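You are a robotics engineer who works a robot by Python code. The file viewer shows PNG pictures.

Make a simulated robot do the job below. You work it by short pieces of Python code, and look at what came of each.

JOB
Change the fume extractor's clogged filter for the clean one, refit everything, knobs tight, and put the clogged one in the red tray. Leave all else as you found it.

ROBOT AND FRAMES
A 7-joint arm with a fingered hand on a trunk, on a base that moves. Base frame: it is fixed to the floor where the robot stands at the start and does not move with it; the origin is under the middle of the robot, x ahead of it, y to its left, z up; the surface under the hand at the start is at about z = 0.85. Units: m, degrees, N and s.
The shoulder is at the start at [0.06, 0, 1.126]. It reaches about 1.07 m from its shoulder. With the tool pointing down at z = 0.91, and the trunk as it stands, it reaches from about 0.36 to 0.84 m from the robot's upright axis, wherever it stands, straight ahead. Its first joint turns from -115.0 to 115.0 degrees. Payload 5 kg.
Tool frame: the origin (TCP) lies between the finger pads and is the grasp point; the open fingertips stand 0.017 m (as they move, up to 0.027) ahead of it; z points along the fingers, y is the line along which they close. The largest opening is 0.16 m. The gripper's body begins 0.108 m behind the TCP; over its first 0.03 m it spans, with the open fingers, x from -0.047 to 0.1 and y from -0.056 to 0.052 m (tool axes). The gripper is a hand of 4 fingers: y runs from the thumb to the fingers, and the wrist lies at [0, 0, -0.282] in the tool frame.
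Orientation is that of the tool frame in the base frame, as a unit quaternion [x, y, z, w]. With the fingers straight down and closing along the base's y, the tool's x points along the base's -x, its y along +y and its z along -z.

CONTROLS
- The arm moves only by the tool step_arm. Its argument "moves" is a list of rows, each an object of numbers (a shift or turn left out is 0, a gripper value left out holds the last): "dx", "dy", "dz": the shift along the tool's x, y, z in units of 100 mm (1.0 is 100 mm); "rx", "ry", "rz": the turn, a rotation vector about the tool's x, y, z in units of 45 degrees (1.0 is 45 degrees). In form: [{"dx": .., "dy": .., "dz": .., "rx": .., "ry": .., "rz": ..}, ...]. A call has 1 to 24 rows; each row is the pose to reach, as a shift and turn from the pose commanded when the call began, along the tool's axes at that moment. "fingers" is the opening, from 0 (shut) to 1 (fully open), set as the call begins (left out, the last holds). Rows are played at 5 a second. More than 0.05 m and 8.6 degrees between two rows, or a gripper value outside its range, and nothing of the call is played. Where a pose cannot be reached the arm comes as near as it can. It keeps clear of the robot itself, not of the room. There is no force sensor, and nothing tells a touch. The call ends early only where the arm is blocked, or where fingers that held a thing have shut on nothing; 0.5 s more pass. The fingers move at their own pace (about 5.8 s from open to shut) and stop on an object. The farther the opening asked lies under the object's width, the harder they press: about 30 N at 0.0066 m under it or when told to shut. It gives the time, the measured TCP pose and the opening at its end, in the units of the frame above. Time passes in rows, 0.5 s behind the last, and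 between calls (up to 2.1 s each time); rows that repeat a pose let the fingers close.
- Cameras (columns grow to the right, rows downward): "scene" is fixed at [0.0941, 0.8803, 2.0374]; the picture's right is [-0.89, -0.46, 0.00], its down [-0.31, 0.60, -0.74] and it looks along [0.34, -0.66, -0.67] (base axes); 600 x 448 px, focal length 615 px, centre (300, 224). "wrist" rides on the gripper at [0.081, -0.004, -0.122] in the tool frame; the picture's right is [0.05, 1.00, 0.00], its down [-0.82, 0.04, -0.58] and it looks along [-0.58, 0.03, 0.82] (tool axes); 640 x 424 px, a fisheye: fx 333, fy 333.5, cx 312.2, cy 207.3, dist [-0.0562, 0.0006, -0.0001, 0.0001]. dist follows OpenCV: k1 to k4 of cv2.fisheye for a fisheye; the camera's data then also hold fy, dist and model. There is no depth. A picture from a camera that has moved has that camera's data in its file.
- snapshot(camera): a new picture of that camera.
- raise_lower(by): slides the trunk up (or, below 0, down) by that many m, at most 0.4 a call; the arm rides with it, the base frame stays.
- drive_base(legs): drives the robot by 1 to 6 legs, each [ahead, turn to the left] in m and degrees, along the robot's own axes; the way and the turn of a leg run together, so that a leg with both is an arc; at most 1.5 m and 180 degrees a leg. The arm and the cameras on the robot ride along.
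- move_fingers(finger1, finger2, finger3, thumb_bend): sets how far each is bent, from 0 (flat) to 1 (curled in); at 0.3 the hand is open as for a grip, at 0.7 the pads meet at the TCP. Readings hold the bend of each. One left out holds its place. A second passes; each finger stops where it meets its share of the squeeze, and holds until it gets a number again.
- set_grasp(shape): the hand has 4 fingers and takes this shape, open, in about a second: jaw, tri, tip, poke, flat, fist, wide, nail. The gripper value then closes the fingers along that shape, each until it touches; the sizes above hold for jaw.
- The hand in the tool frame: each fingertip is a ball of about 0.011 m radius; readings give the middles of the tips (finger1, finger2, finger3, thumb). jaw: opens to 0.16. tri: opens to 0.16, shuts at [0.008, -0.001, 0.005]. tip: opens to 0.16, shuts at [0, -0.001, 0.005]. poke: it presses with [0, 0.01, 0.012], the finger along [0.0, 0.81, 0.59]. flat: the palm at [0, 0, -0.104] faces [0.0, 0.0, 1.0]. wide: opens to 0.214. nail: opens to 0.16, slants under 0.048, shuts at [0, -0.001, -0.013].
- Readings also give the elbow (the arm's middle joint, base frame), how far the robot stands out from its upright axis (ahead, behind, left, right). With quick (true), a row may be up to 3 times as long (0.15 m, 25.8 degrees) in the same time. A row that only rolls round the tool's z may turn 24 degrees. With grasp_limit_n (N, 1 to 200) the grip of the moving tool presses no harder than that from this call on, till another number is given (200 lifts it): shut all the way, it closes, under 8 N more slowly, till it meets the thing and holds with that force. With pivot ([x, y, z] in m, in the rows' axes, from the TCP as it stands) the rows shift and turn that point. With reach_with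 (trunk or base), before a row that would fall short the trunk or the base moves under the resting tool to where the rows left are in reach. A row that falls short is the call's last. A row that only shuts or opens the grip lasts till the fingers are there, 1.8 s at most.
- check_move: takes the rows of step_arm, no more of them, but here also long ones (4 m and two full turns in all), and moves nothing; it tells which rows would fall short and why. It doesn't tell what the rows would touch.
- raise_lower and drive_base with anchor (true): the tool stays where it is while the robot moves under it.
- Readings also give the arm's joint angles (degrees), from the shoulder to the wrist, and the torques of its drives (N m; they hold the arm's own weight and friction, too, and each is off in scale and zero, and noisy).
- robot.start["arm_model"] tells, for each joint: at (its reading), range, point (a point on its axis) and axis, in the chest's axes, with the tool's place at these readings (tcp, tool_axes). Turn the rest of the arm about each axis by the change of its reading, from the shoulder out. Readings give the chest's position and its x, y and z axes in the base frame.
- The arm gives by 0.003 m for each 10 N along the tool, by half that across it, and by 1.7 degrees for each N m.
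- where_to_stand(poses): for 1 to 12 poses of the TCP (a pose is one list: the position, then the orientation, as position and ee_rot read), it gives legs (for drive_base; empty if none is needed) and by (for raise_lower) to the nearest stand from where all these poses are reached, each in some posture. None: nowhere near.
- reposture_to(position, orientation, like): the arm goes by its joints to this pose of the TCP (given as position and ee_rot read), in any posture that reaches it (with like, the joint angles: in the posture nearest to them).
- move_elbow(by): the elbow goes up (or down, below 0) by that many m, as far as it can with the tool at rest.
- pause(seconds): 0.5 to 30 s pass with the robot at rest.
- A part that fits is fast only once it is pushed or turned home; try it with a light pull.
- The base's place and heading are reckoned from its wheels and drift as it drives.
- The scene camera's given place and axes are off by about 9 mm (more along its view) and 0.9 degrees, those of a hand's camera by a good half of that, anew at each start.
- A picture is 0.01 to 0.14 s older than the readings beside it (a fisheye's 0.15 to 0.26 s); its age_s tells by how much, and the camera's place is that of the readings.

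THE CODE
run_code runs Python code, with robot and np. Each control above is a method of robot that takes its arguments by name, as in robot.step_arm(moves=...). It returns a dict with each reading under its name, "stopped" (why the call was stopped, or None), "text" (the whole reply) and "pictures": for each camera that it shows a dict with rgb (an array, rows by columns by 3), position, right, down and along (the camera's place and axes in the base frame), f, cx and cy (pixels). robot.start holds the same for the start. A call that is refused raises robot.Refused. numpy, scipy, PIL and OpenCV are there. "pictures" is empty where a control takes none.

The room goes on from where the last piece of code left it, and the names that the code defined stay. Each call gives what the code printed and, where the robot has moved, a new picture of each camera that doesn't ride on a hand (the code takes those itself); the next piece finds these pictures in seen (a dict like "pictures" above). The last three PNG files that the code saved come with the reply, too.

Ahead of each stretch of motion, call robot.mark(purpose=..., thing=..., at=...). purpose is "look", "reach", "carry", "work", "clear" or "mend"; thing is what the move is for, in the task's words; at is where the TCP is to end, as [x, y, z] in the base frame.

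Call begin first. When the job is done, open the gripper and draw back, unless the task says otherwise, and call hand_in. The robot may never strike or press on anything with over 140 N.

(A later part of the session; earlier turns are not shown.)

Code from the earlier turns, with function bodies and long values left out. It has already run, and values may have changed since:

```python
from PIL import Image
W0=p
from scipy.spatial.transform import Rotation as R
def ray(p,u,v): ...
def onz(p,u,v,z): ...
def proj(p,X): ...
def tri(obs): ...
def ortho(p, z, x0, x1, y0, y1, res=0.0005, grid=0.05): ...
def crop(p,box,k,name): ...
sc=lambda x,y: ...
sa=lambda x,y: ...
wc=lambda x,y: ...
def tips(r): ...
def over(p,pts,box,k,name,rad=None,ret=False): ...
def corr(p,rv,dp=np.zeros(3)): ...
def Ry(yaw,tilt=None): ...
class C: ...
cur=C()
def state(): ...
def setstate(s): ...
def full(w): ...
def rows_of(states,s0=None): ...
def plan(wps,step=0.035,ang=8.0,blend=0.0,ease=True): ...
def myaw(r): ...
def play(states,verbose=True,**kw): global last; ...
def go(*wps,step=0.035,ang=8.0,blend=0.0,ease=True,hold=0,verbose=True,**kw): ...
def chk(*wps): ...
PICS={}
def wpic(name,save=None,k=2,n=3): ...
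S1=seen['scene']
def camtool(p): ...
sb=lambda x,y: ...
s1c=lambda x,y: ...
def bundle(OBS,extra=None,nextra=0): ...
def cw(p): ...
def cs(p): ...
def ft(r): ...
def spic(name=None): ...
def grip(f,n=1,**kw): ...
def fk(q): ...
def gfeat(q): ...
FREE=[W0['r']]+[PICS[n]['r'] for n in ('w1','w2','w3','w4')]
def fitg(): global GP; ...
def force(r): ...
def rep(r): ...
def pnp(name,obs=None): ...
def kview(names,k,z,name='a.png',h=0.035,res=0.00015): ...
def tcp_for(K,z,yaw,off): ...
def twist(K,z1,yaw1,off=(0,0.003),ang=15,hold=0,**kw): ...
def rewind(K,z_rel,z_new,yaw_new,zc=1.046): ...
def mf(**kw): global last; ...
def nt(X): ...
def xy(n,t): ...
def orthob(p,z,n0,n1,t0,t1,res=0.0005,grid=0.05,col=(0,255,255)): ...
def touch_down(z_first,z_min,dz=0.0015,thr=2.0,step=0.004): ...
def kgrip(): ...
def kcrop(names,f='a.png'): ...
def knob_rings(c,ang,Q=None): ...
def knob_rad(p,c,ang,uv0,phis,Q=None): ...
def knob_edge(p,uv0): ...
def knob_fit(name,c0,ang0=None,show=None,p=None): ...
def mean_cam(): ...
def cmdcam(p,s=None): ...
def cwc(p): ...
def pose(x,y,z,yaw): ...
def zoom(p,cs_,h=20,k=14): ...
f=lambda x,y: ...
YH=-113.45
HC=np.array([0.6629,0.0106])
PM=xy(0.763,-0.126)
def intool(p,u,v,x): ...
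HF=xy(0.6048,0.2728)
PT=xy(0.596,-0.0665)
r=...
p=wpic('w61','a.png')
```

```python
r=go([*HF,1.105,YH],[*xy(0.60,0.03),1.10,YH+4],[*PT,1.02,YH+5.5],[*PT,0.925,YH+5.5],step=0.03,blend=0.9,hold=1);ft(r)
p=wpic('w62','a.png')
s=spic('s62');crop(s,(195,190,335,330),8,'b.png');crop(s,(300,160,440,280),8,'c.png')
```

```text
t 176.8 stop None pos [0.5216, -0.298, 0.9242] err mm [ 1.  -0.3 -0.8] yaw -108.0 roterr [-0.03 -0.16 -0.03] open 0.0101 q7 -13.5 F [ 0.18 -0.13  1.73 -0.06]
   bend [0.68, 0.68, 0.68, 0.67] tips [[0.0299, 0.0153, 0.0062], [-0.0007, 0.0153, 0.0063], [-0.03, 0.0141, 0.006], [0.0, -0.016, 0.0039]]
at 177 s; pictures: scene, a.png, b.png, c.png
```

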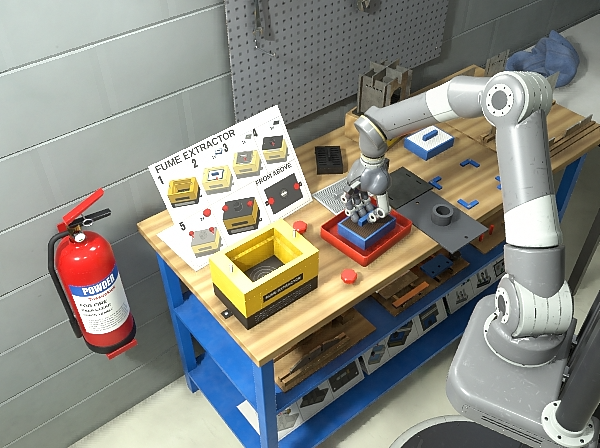

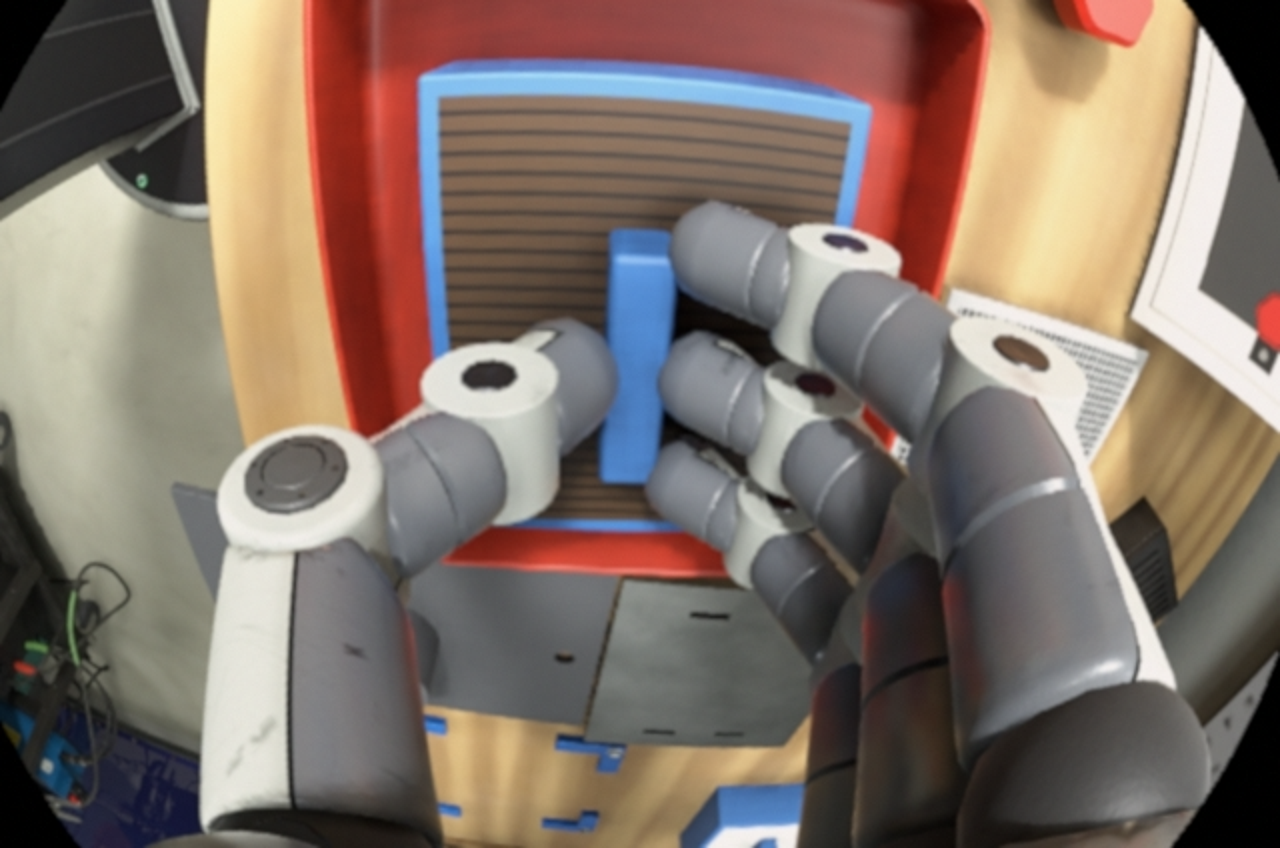

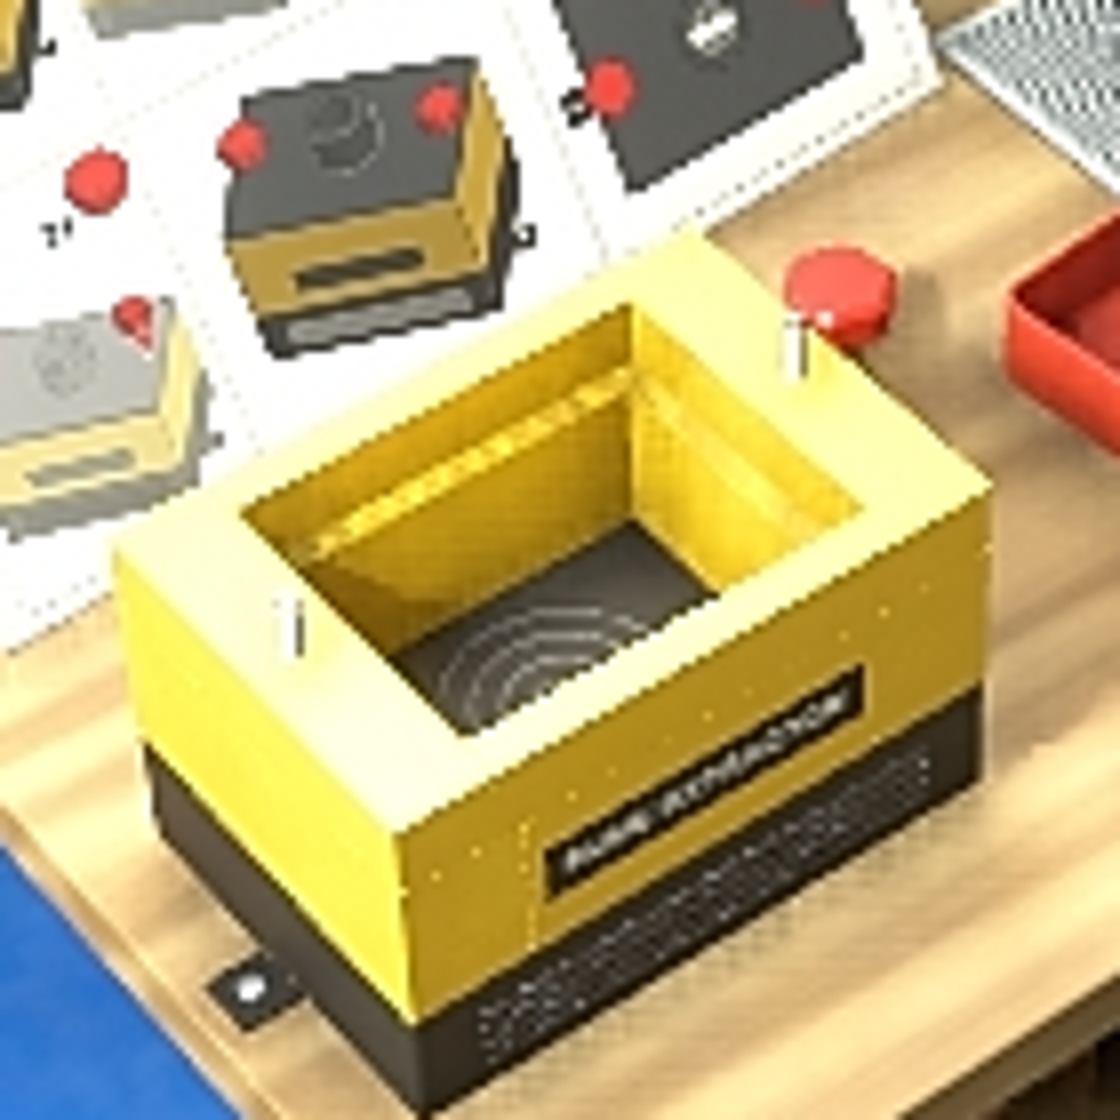

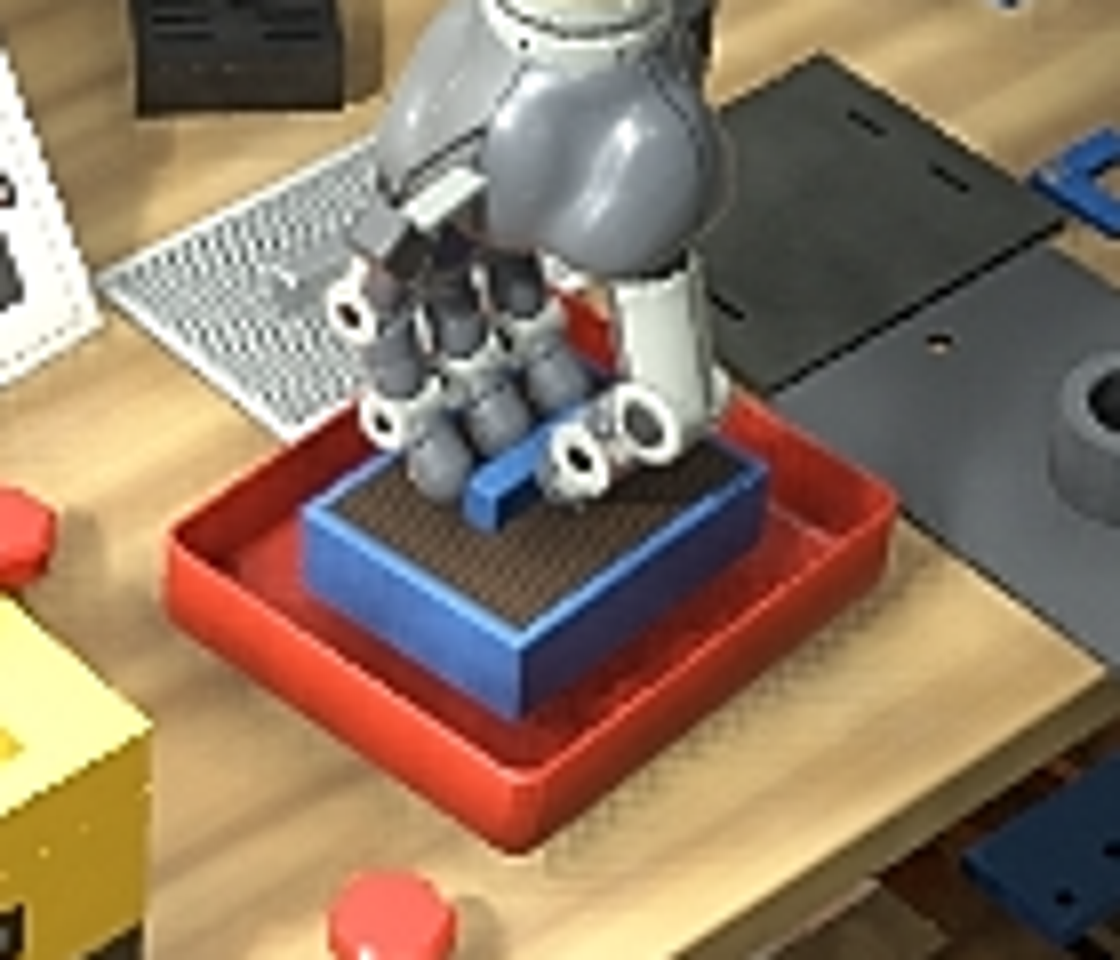

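```python
s=cs(PICS['s62']); f=lambda x,y:(300+x/8-.5,160+y/8-.5)
top=onz(s,*f(521,644),0.907); 
zs=np.linspace(0.85,0.9,101); e=[np.linalg.norm(proj(s,[top[0],top[1],z])[0]-f(518,722)) for z in zs]; hF=0.907-zs[np.argmin(e)];print(nt(top),hF)
z0=0.855+hF+0.018;print(z0)
ok=touch_down(min(z0+0.001,0.92),0.902,dz=0.002,thr=2.5,step=0.005);print(ok);ZT=cur.p[2]
robot.mark(purpose='clear',thing='clogged filter',at=[*PT,0.96])
r=grip(0.19);p=wpic('w63','a.png');FREE.append(p['r']);fitg()
s=cs(spic('s63'))
Image.fromarray(np.hstack([orthob(s,z,0.66,0.90,-0.66,-0.40,0.0004,0.02) for z in (0.852+hF,0.852+hF+0.018)])).save('b.png')
print(r['text'])
```

```text
[ 0.5414 -0.0079] 0.03649999999999998
0.9095
t 177.8 stop None pos [0.5209, -0.2981, 0.912] err mm [ 0.3 -0.4  1.5] yaw -108.0 roterr [-0.28 -0.2  -0.03] open 0.0098 q7 -12.2 F [ 2.05 -1.05 -2.14 -0.03]
True
t 178.9 stop None pos [0.5211, -0.2974, 0.9108] err mm [0.5 0.3 0.3] yaw -108.0 roterr [-0.03 -0.16 -0.03] open 0.0294 q7 -12.2 F [-0.33 -0.07  0.28  0.04]
   bend [0.63, 0.63, 0.63, 0.63] tips [[0.0305, 0.0256, 0.0056], [-0.0003, 0.0252, 0.0065], [-0.0293, 0.0248, 0.0068], [0.0001, -0.027, 0.0046]]
time: 178.9
position: [0.5211, -0.2974, 0.9108]
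ee_rot: [0.809, 0.588, 0.001, 0.001]
opening: 0.0294
shape: jaw
bend: [0.63, 0.63, 0.63, 0.63]
fingertips: [[0.0305, 0.0256, 0.0056], [-0.0003, 0.0252, 0.0065], [-0.0293, 0.0248, 0.0068], [0.0001, -0.027, 0.0046]]
joint angles: [57.0, 35.5, 31.2, 102.0, -38.7, 57.2, -12.2]
joint torques: [0.19, -23.77, 3.9, -10.67, -0.05, 0.06, -0.04]
elbow: [0.2147, -0.2006, 1.4213]
joints allow a turn about the tool's z of: [310.0, -170.0]
trunk travel left (down, up): [-0.735, 0.255]
robot x, y, heading: [0.0005, -0.0002, -0.3]
stands out: [0.605, 0.302, 0.345, 0.364]
chest position: [0.0005, 0.0004, 1.1272]
chest axes: [[1.0, 0.0, -0.0001], [0.0, 1.0, 0.0001], [0.0001, -0.0001, 1.0]]
at 179 s; pictures: scene, a.png, b.png
```

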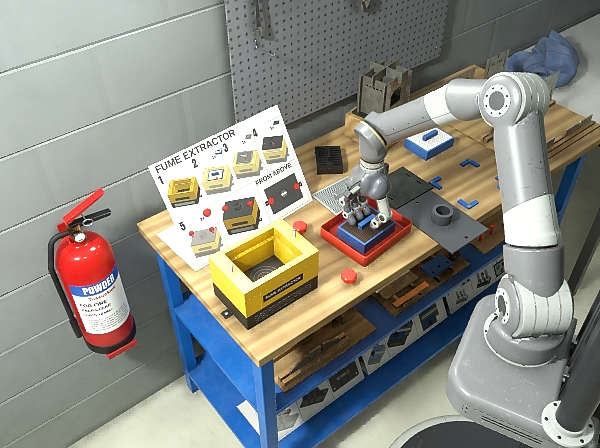

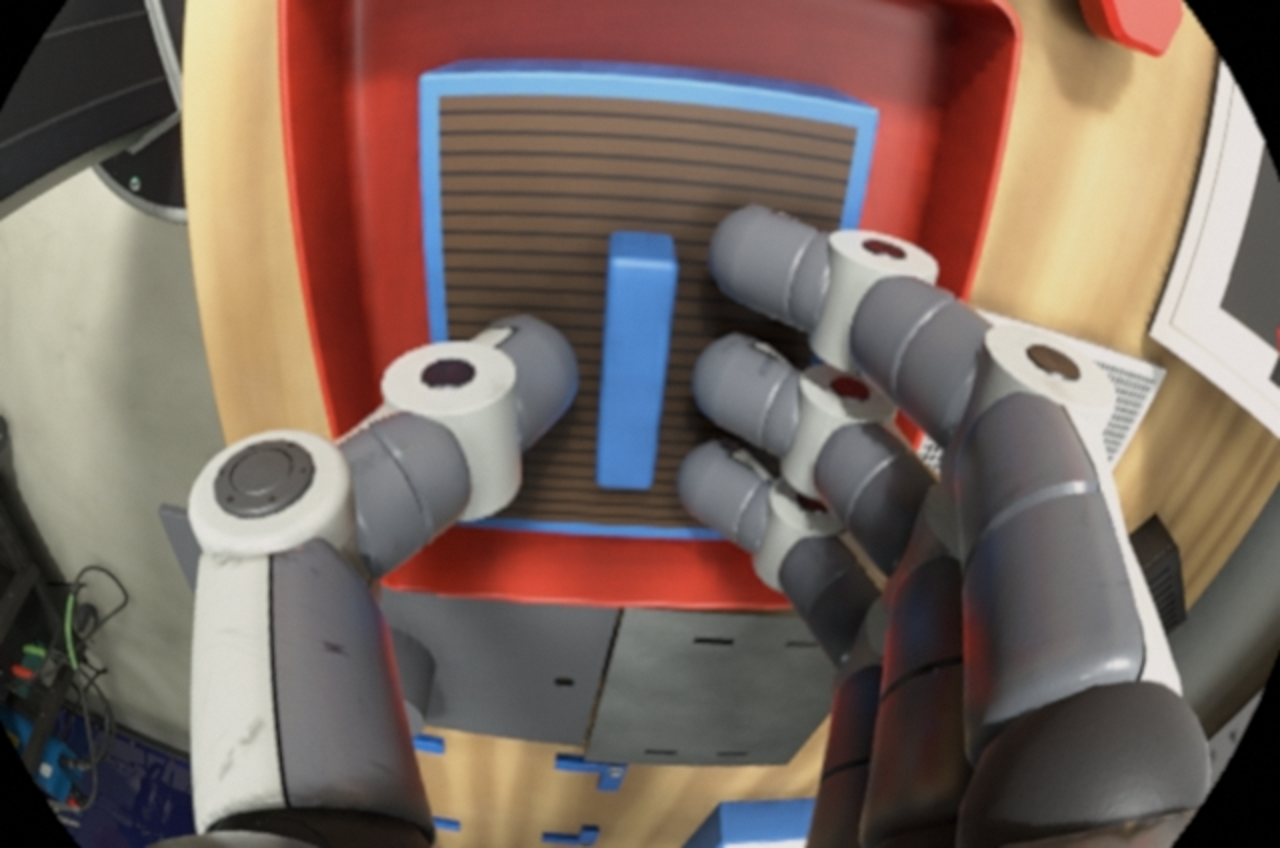

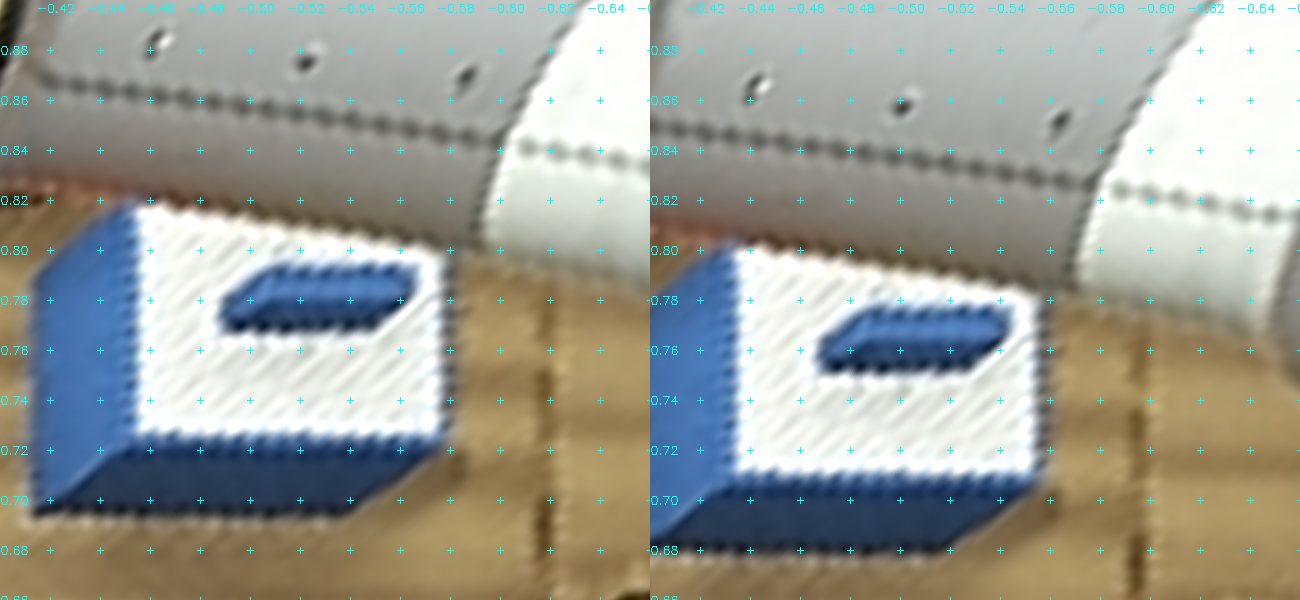

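```python
CF=xy(0.774,-0.516);print(CF)
robot.mark(purpose='reach',thing='clean filter',at=[*CF,0.9085])
r=go([*PT,0.975,YH+5.5],[0.392,-0.604,0.99,YH],step=0.04,blend=0.6);ft(r)
assert not r['stopped']
r=robot.drive_base(legs=[[0,-80],[0.145,0]],anchor=True);last=r;print(r['text']);rep(r)
print(robot.check_move(moves=[{'dx':0}]))
p=wpic('w64','a.png')
```

```text
[ 0.5054 -0.781 ]
t 181.5 stop None pos [0.3968, -0.6042, 0.9874] err mm [ 4.8 -0.2 -2.6] yaw -113.5 roterr [ 0.16 -0.03  0.19] open 0.0294 q7 -53.3 F [ 0.47 -0.02  0.24 -0.01]
   bend [0.62, 0.63, 0.63, 0.63] tips [[0.0305, 0.0256, 0.0056], [0.0006, 0.026, 0.0066], [-0.0293, 0.0248, 0.0068], [0.0001, -0.027, 0.0046]]
time: 196.0
position: [0.3743, -0.6199, 0.9886]
ee_rot: [0.846, 0.533, -0.002, 0.001]
opening: 0.0294
shape: jaw
bend: [0.62, 0.63, 0.63, 0.63]
fingertips: [[0.0305, 0.0256, 0.0056], [0.0006, 0.026, 0.0066], [-0.0293, 0.0248, 0.0068], [0.0001, -0.027, 0.0046]]
joint angles: [10.5, 33.3, 52.0, 101.4, -49.7, 70.8, -21.4]
joint torques: [0.28, -19.93, 6.15, -11.34, -0.12, -0.04, 0.0]
elbow: [0.0665, -0.4371, 1.4366]
trunk travel left (down, up): [-0.735, 0.255]
robot x, y, heading: [0.0236, -0.1454, -79.9]
stands out: [0.608, 0.302, 0.345, 0.345]
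chest position: [0.0256, -0.1427, 1.1267]
chest axes: [[0.1757, -0.9844, 0.0003], [0.9844, 0.1757, -0.0001], [0.0001, 0.0003, 1.0]]
t 196.0 stop None pos [0.3743, -0.6199, 0.9886] err mm [-17.7 -15.9  -1.4] yaw -113.5 roterr [-0.22  0.13 -2.13] open 0.0294 q7 -21.4 F [ 0.43  0.24 -0.5  -0.  ]
{'stopped': None, 'text': 'every row is in reach\nfingertips at the last pose, as now bent (base frame): [[0.411, -0.604, 0.983], [0.398, -0.631, 0.983], [0.384, -0.657, 0.983], [0.35, -0.608, 0.985]]', 'every row is in reach': '', 'fingertips at the last pose, as now bent (base frame)': [[0.411, -0.604, 0.983], [0.398, -0.631, 0.983], [0.384, -0.657, 0.983], [0.35, -0.608, 0.985]], 'pictures': {}}
at 196 s; pictures: scene, a.png
```

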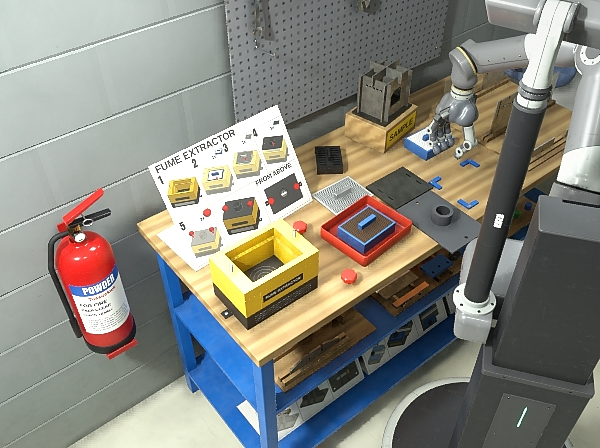

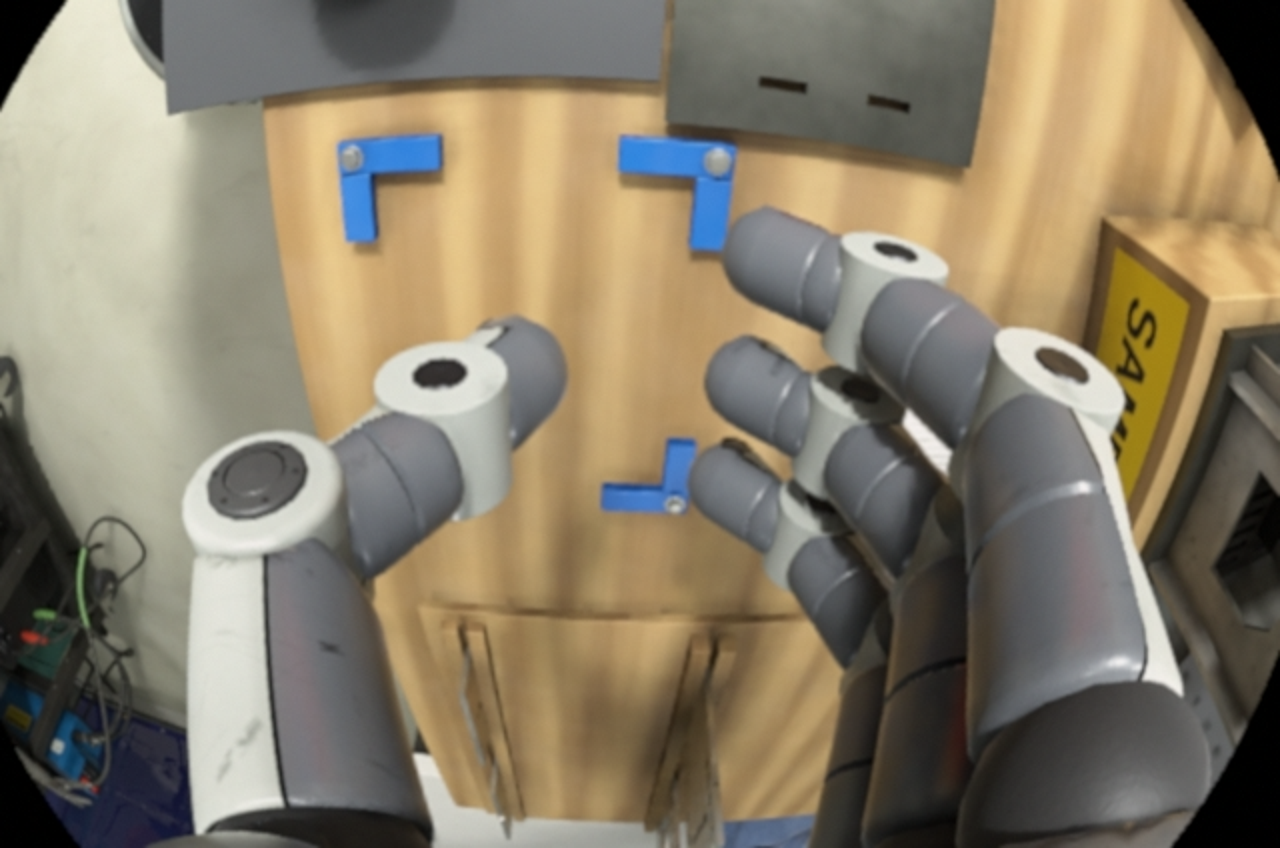

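```python
def resync():
    rng=np.random.default_rng(0); tl=np.array(last['fingertips']); A=[];B=[]
    for i in range(14):
        d=rng.uniform(-1,1,3)*[1.2,1.2,1.0] if i else np.zeros(3)
        r=robot.check_move(moves=[dict(dx=float(d[0]),dy=float(d[1]),dz=float(d[2]))])
        if 'every row' not in r['text']: continue
        A.append(tl.mean(0)+d*.1);B.append(np.mean(r['fingertips at the last pose, as now bent (base frame)'],0))
    A=np.array(A);B=np.array(B); Q,_=R.align_vectors(B-B.mean(0),A-A.mean(0)); pos=B.mean(0)-Q.apply(A.mean(0))
    e=np.degrees((Q*Ry(cur.yaw).inv()).as_rotvec()); yaw=cur.yaw+e[2]; e=np.degrees((Q*Ry(yaw).inv()).as_rotvec())
    print(len(A),'cmd',pos,yaw+e[2],e[:2],'res',np.abs(Q.apply(A)+pos-B).max(),'reading',last['position'])
    return np.r_[pos,yaw+e[2],e[0],e[1],0]
s_=resync();setstate(s_);PICS['w64']['cmd']=s_
b1=onz(cwc(PICS['w48']),*wc(1174,268),0.861); b2=onz(cwc(PICS['w48']),*wc(1233,513),0.861)
print('before: bolts',nt(b1),nt(b2),nt(onz(cwc(PICS['w63']),*wc(615,772),0.861)),nt(onz(cw(W0),*wc(143,68),0.861)),'plate corner',nt(onz(cwc(PICS['w56']),*wc(566,771),0.856)))
p=cwc(PICS['w64'])
print('now: bolts',[nt(onz(p,*wc(*q),0.861)) for q in((717,160),(675,504),(351,158))],nt(onz(p,*wc(971,165),0.856)))
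S1c=cs(S1)
print('stand scene',nt(onz(S1c,*s1c(806,257),0.852)),nt(onz(S1c,*s1c(990,100),0.852)))
print('stand wrist',nt(onz(p,*wc(1105,218),0.852)),[ (z,nt(onz(p,*wc(1208,298),z)),nt(onz(p,*wc(1134,530),z))) for z in (0.93,0.94,0.95)])
Image.fromarray(np.hstack([orthob(p,0.856,0.42,1.0,-0.72,-0.3,0.0007,0.05),orthob(S1c,0.856,0.42,1.0,-0.72,-0.3,0.0007,0.05)])).save('a.png')
over(cs(spic()),tips(last),(340,50,500,190),8,'b.png',0.011)
```

```text
14 cmd [ 0.3746 -0.62    0.9894] -115.6124010480485 [-0.1308  0.1234] res 0.0004447906823030756 reading [0.3743, -0.6199, 0.9886]
before: bolts [ 0.6356 -0.377 ] [ 0.6364 -0.5502] [ 0.6367 -0.3812] [ 0.4942 -0.3833] plate corner [ 0.7449 -0.3746]
now: bolts [array([ 0.6204, -0.3999]), array([ 0.6156, -0.5762]), array([ 0.4737, -0.3967])] [ 0.7332 -0.3885]
stand scene [ 0.8408 -0.3805] [ 0.8827 -0.5693]
stand wrist [ 0.8252 -0.399 ] [(0.93, array([ 0.8354, -0.4027]), array([ 0.8632, -0.5389])), (0.94, array([ 0.8217, -0.3995]), array([ 0.848 , -0.5282])), (0.95, array([ 0.808 , -0.3962]), array([ 0.8328, -0.5174]))]
at 196 s; pictures: scene, a.png, b.png
```

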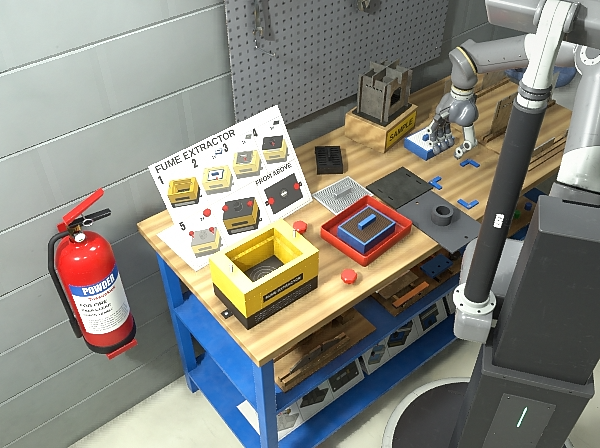

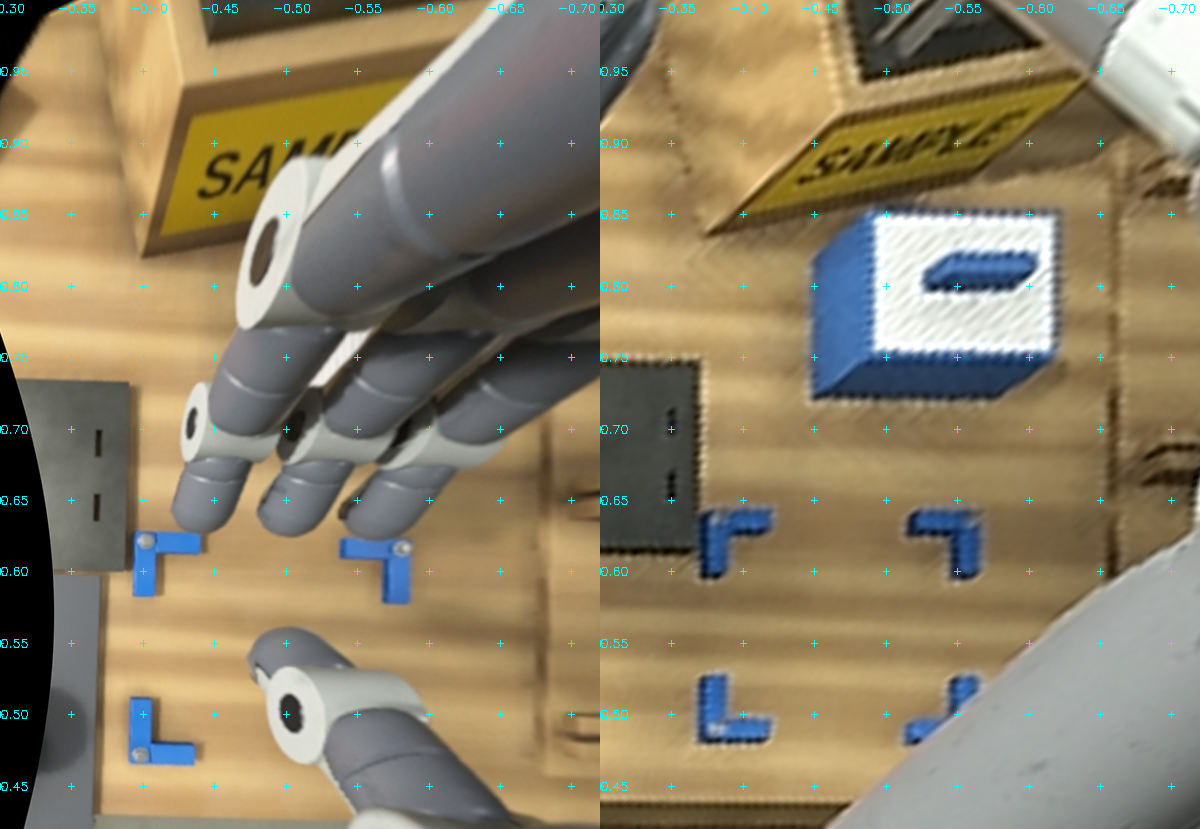

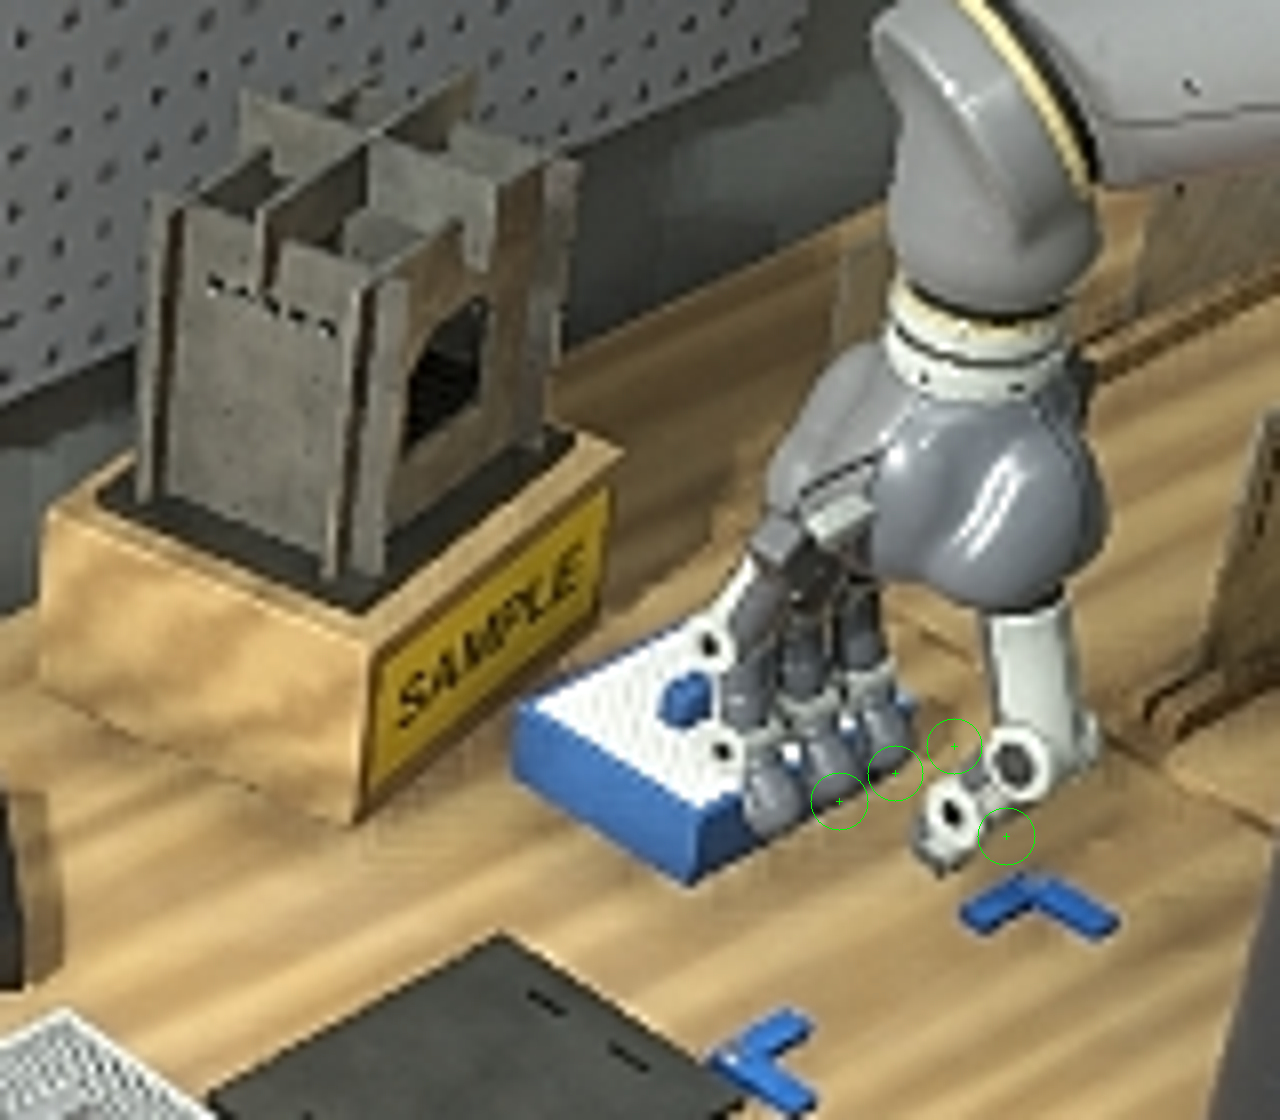

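```python
ODO=C();ODO.th=1.45; ODO.t=np.zeros(3)
def Rz(a): return R.from_euler('z',a,degrees=True)
def o2w(X): return Rz(ODO.th).apply(X)+ODO.t
ODO.t=np.r_[xy(0.6362,-0.3785),0]-o2w(np.r_[xy(0.6204,-0.3999),0]);print(ODO.t)
def s2w(s): return np.r_[o2w(s[:3]),s[3]+ODO.th,Rz(ODO.th).apply(s[4:7])]
setstate(s2w(s_));print(state())
force_chest=force
def force(r):
    f=force_chest(r); f[:3]=Rz(r['robot x, y, heading'][2]+ODO.th).apply(f[:3]); return np.round(f,2)
def myaw(r): return np.degrees((Rz(ODO.th)*R.from_quat(r['ee_rot'])*Ry(cur.yaw,cur.tilt).inv()).as_rotvec())
def rep(r):
    w=o2w(r['position'])
    print('t',r['time'],'stop',r['stopped'],'pos',w,'err mm',np.round((w-cur.p)*1000,1),'yaw',round(cur.yaw,1),'roterr',np.round(myaw(r),2),'open',r['opening'],'q7',r['joint angles'][6],'F',force(r))
CF=xy(0.7725,-0.515)
c=chk([*CF,0.975,YH],[*CF,0.9085,YH])
if 'every row' in c['text']:
    r=go([*CF,0.985,YH],[*CF,0.945,YH],step=0.03,blend=0.8,hold=2);ft(r)
    p=wpic('w65','a.png');FREE.append(p['r']);fitg();print(r['joint angles'])
    Image.fromarray(np.hstack([orthob(cwc(p),z,0.68,0.90,-0.63,-0.40,0.00035,0.02) for z in (0.8905,0.908)])).save('b.png')
```

```text
[0.0076 0.0028 0.    ]
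[   0.3978   -0.6076    0.9894 -114.1624   -0.1338    0.12      0.    ]
every row is in reach
fingertips at the last pose, as now bent (base frame): [[0.513, -0.778, 0.902], [0.5, -0.805, 0.902], [0.487, -0.832, 0.902], [0.452, -0.783, 0.904]]
t 198.4 stop None pos [ 0.5053 -0.7797  0.9453] err mm [ 0.8 -0.2  0.3] yaw -113.5 roterr [-0.22  0.13 -0.26] open 0.0294 q7 -42.3 F [-0.18 -0.11 -0.57 -0.06]
   bend [0.62, 0.63, 0.63, 0.63] tips [[0.0305, 0.0256, 0.0056], [0.0006, 0.026, 0.0066], [-0.0293, 0.0248, 0.0068], [0.0001, -0.027, 0.0046]]
[-11.2, 62.7, 39.6, 48.3, -63.5, 93.2, -42.3]
at 198 s; pictures: scene, a.png, b.png
```

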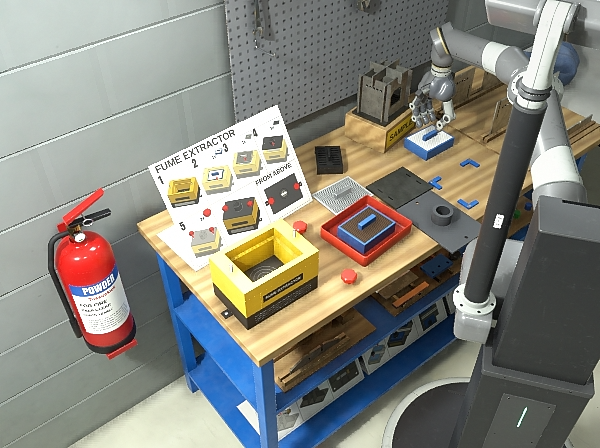

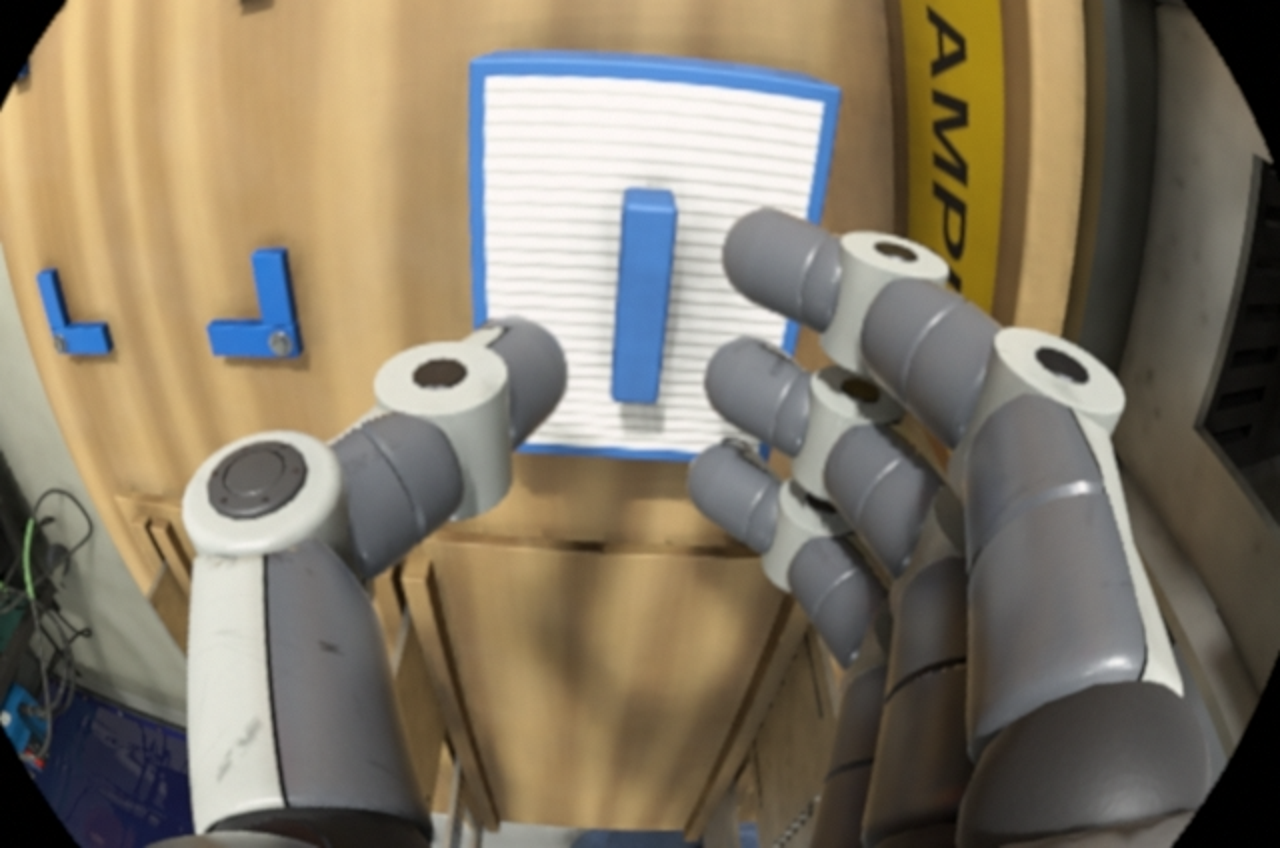

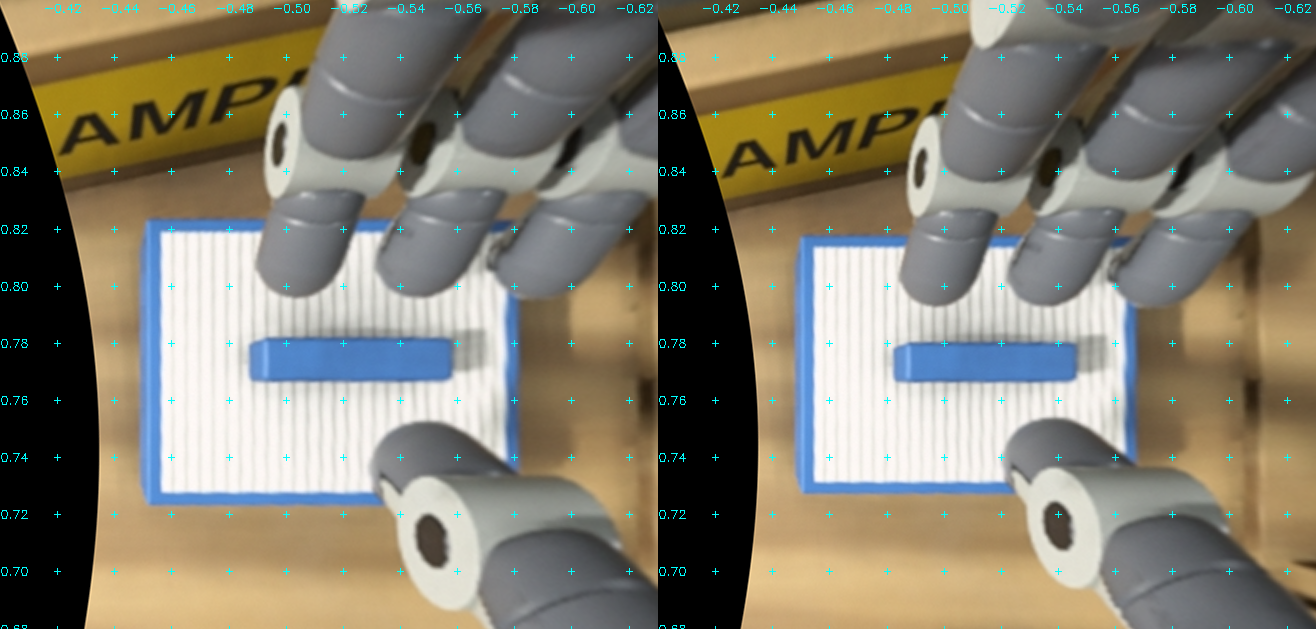

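```python
CF=xy(0.7741,-0.5168)
r=go([*CF,0.9083,YH],step=0.012,hold=0,fingers=0.16);ft(r)
if np.linalg.norm(force(r)[:3])<3:
    r=grip(0.0)
p=wpic('w66','a.png')
Image.fromarray(((PICS['w66']['rgb'].astype(int)+PICS['w62']['rgb'])//2).astype(np.uint8)).crop((180,0,480,300)).resize((1200,1200),Image.BICUBIC).save('b.png')
```

```text
t 199.8 stop None pos [ 0.5047 -0.7814  0.9096] err mm [-0.5  0.3  1.3] yaw -113.5 roterr [-0.25 -0.03 -0.26] open 0.0268 q7 -40.2 F [ 0.06 -0.21  0.4  -0.03]
   bend [0.64, 0.64, 0.64, 0.63] tips [[0.0303, 0.023, 0.0055], [0.0005, 0.0245, 0.0059], [-0.0301, 0.0226, 0.0065], [-0.0001, -0.0251, 0.0048]]
t 201.3 stop None pos [ 0.5047 -0.7815  0.9098] err mm [-0.5  0.2  1.5] yaw -113.5 roterr [-0.35 -0.1  -0.26] open 0.0104 q7 -40.0 F [ 0.04 -0.27  0.65 -0.07]
   bend [0.68, 0.68, 0.69, 0.67] tips [[0.0302, 0.0139, 0.0062], [-0.0003, 0.0137, 0.0056], [-0.0295, 0.0141, 0.0059], [-0.0003, -0.0169, 0.0033]]
at 201 s; pictures: scene, a.png, b.png
```

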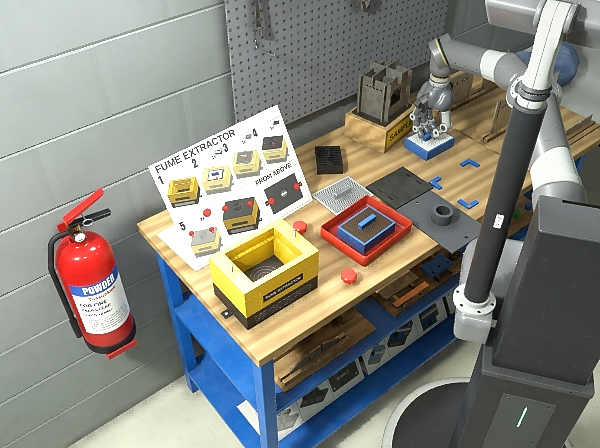

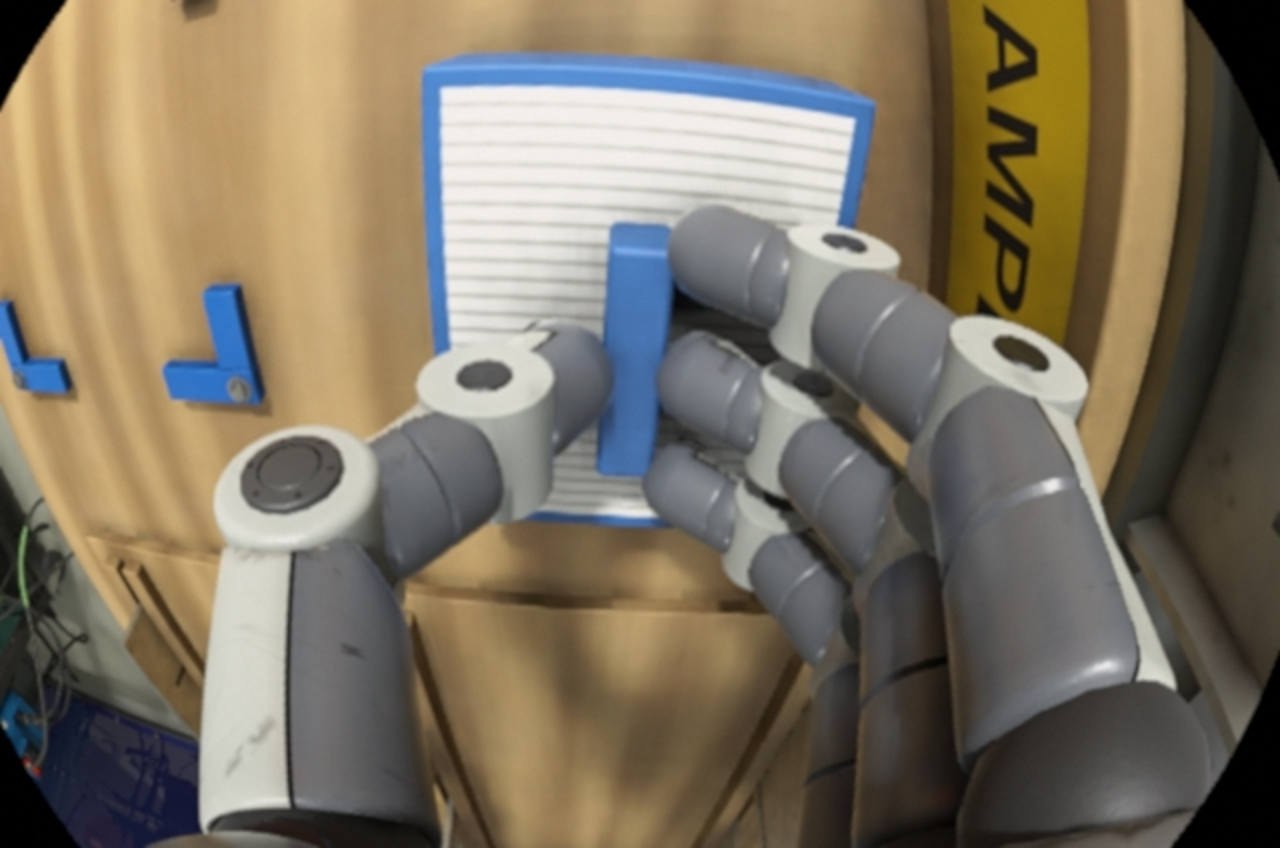

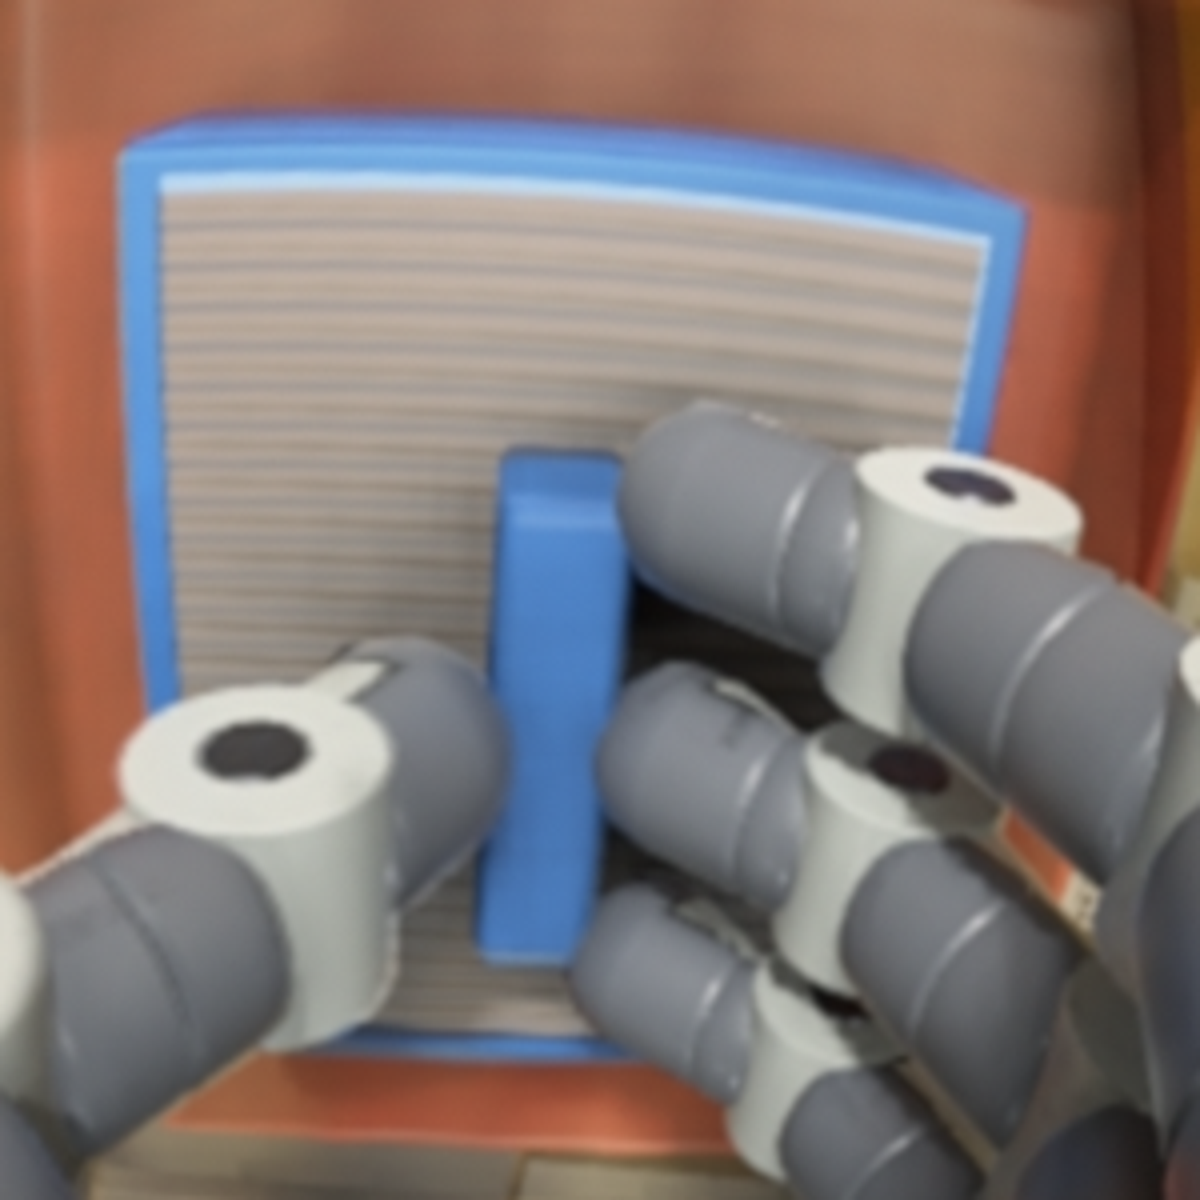

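```python
B=o2w([*last['robot x, y, heading'][:2],0]);print(B)
TURN=70
pre=B+Rz(-TURN).apply(np.r_[HF,0]-B);print(pre,nt(pre))
robot.mark(purpose='carry',thing='clean filter',at=[*HF,0.958])
c=chk([*CF,0.95,YH],[*xy(0.71,-0.50),1.02,YH-8],[*pre[:2],1.10,YH-TURN]);assert 'every row' in c['text']
r=go([*CF,0.945,YH],[*xy(0.71,-0.50),1.02,YH-8],[*pre[:2],1.10,YH-TURN],step=0.025,blend=0.8);ft(r);assert not r['stopped']
wpic('w67')
r=robot.drive_base(legs=[[0,TURN]]);last=r;print(r['text'])
cur.yaw+=TURN
s_=resync();setstate(s2w(s_));print(state(),nt(cur.p))
p=wpic('w68','a.png')
over(cs(spic('s68')),o2w(tips(last)),(195,150,335,310),7,'b.png',0.011)
```

```text
[ 0.0348 -0.1419  0.    ]
[ 0.3927 -0.6806  0.    ] [ 0.6307 -0.4687]
every row is in reach
fingertips at the last pose, as now bent (base frame): [[0.396, -0.709, 1.094], [0.366, -0.706, 1.093], [0.336, -0.704, 1.093], [0.369, -0.675, 1.097]]
t 204.6 stop None pos [ 0.3933 -0.6801  1.1003] err mm [0.7 0.5 0.3] yaw -183.4 roterr [-0.   -0.23 -0.03] open 0.0104 q7 25.3 F [0.04 0.34 1.84 0.06]
   bend [0.68, 0.68, 0.69, 0.67] tips [[0.0299, 0.0149, 0.0058], [-0.0003, 0.0137, 0.0056], [-0.0299, 0.0123, 0.0063], [-0.0003, -0.0169, 0.0033]]
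time: 208.0
position: [0.6555, 0.0034, 1.0989]
ee_rot: [0.836, 0.548, 0.0, -0.001]
opening: 0.0105
shape: jaw
bend: [0.68, 0.68, 0.69, 0.67]
fingertips: [[0.0303, 0.0143, 0.006], [-0.0003, 0.0137, 0.0056], [-0.0299, 0.0123, 0.0063], [-0.0003, -0.0169, 0.0033]]
joint angles: [1.6, 29.6, 36.9, 81.5, -44.0, 89.0, 25.1]
joint torques: [0.25, -24.6, 4.85, -13.23, 0.03, -0.14, -0.05]
elbow: [0.3049, -0.1688, 1.4474]
trunk travel left (down, up): [-0.736, 0.254]
robot x, y, heading: [0.0263, -0.1453, -8.6]
stands out: [0.675, 0.302, 0.346, 0.345]
chest position: [0.0247, -0.143, 1.1271]
chest axes: [[0.9886, -0.1505, -0.0002], [0.1505, 0.9886, 0.0001], [0.0002, -0.0001, 1.0]]
13 cmd [0.6554 0.0031 1.0999] -113.53458014201333 [ 0.1595 -0.0898] res 0.0003374934644361227 reading [0.6555, 0.0034, 1.0989]
[   0.6627    0.0224    1.0999 -112.0846    0.1617   -0.0857    0.    ] [0.5993 0.2838]
at 208 s; pictures: scene, a.png, b.png
```

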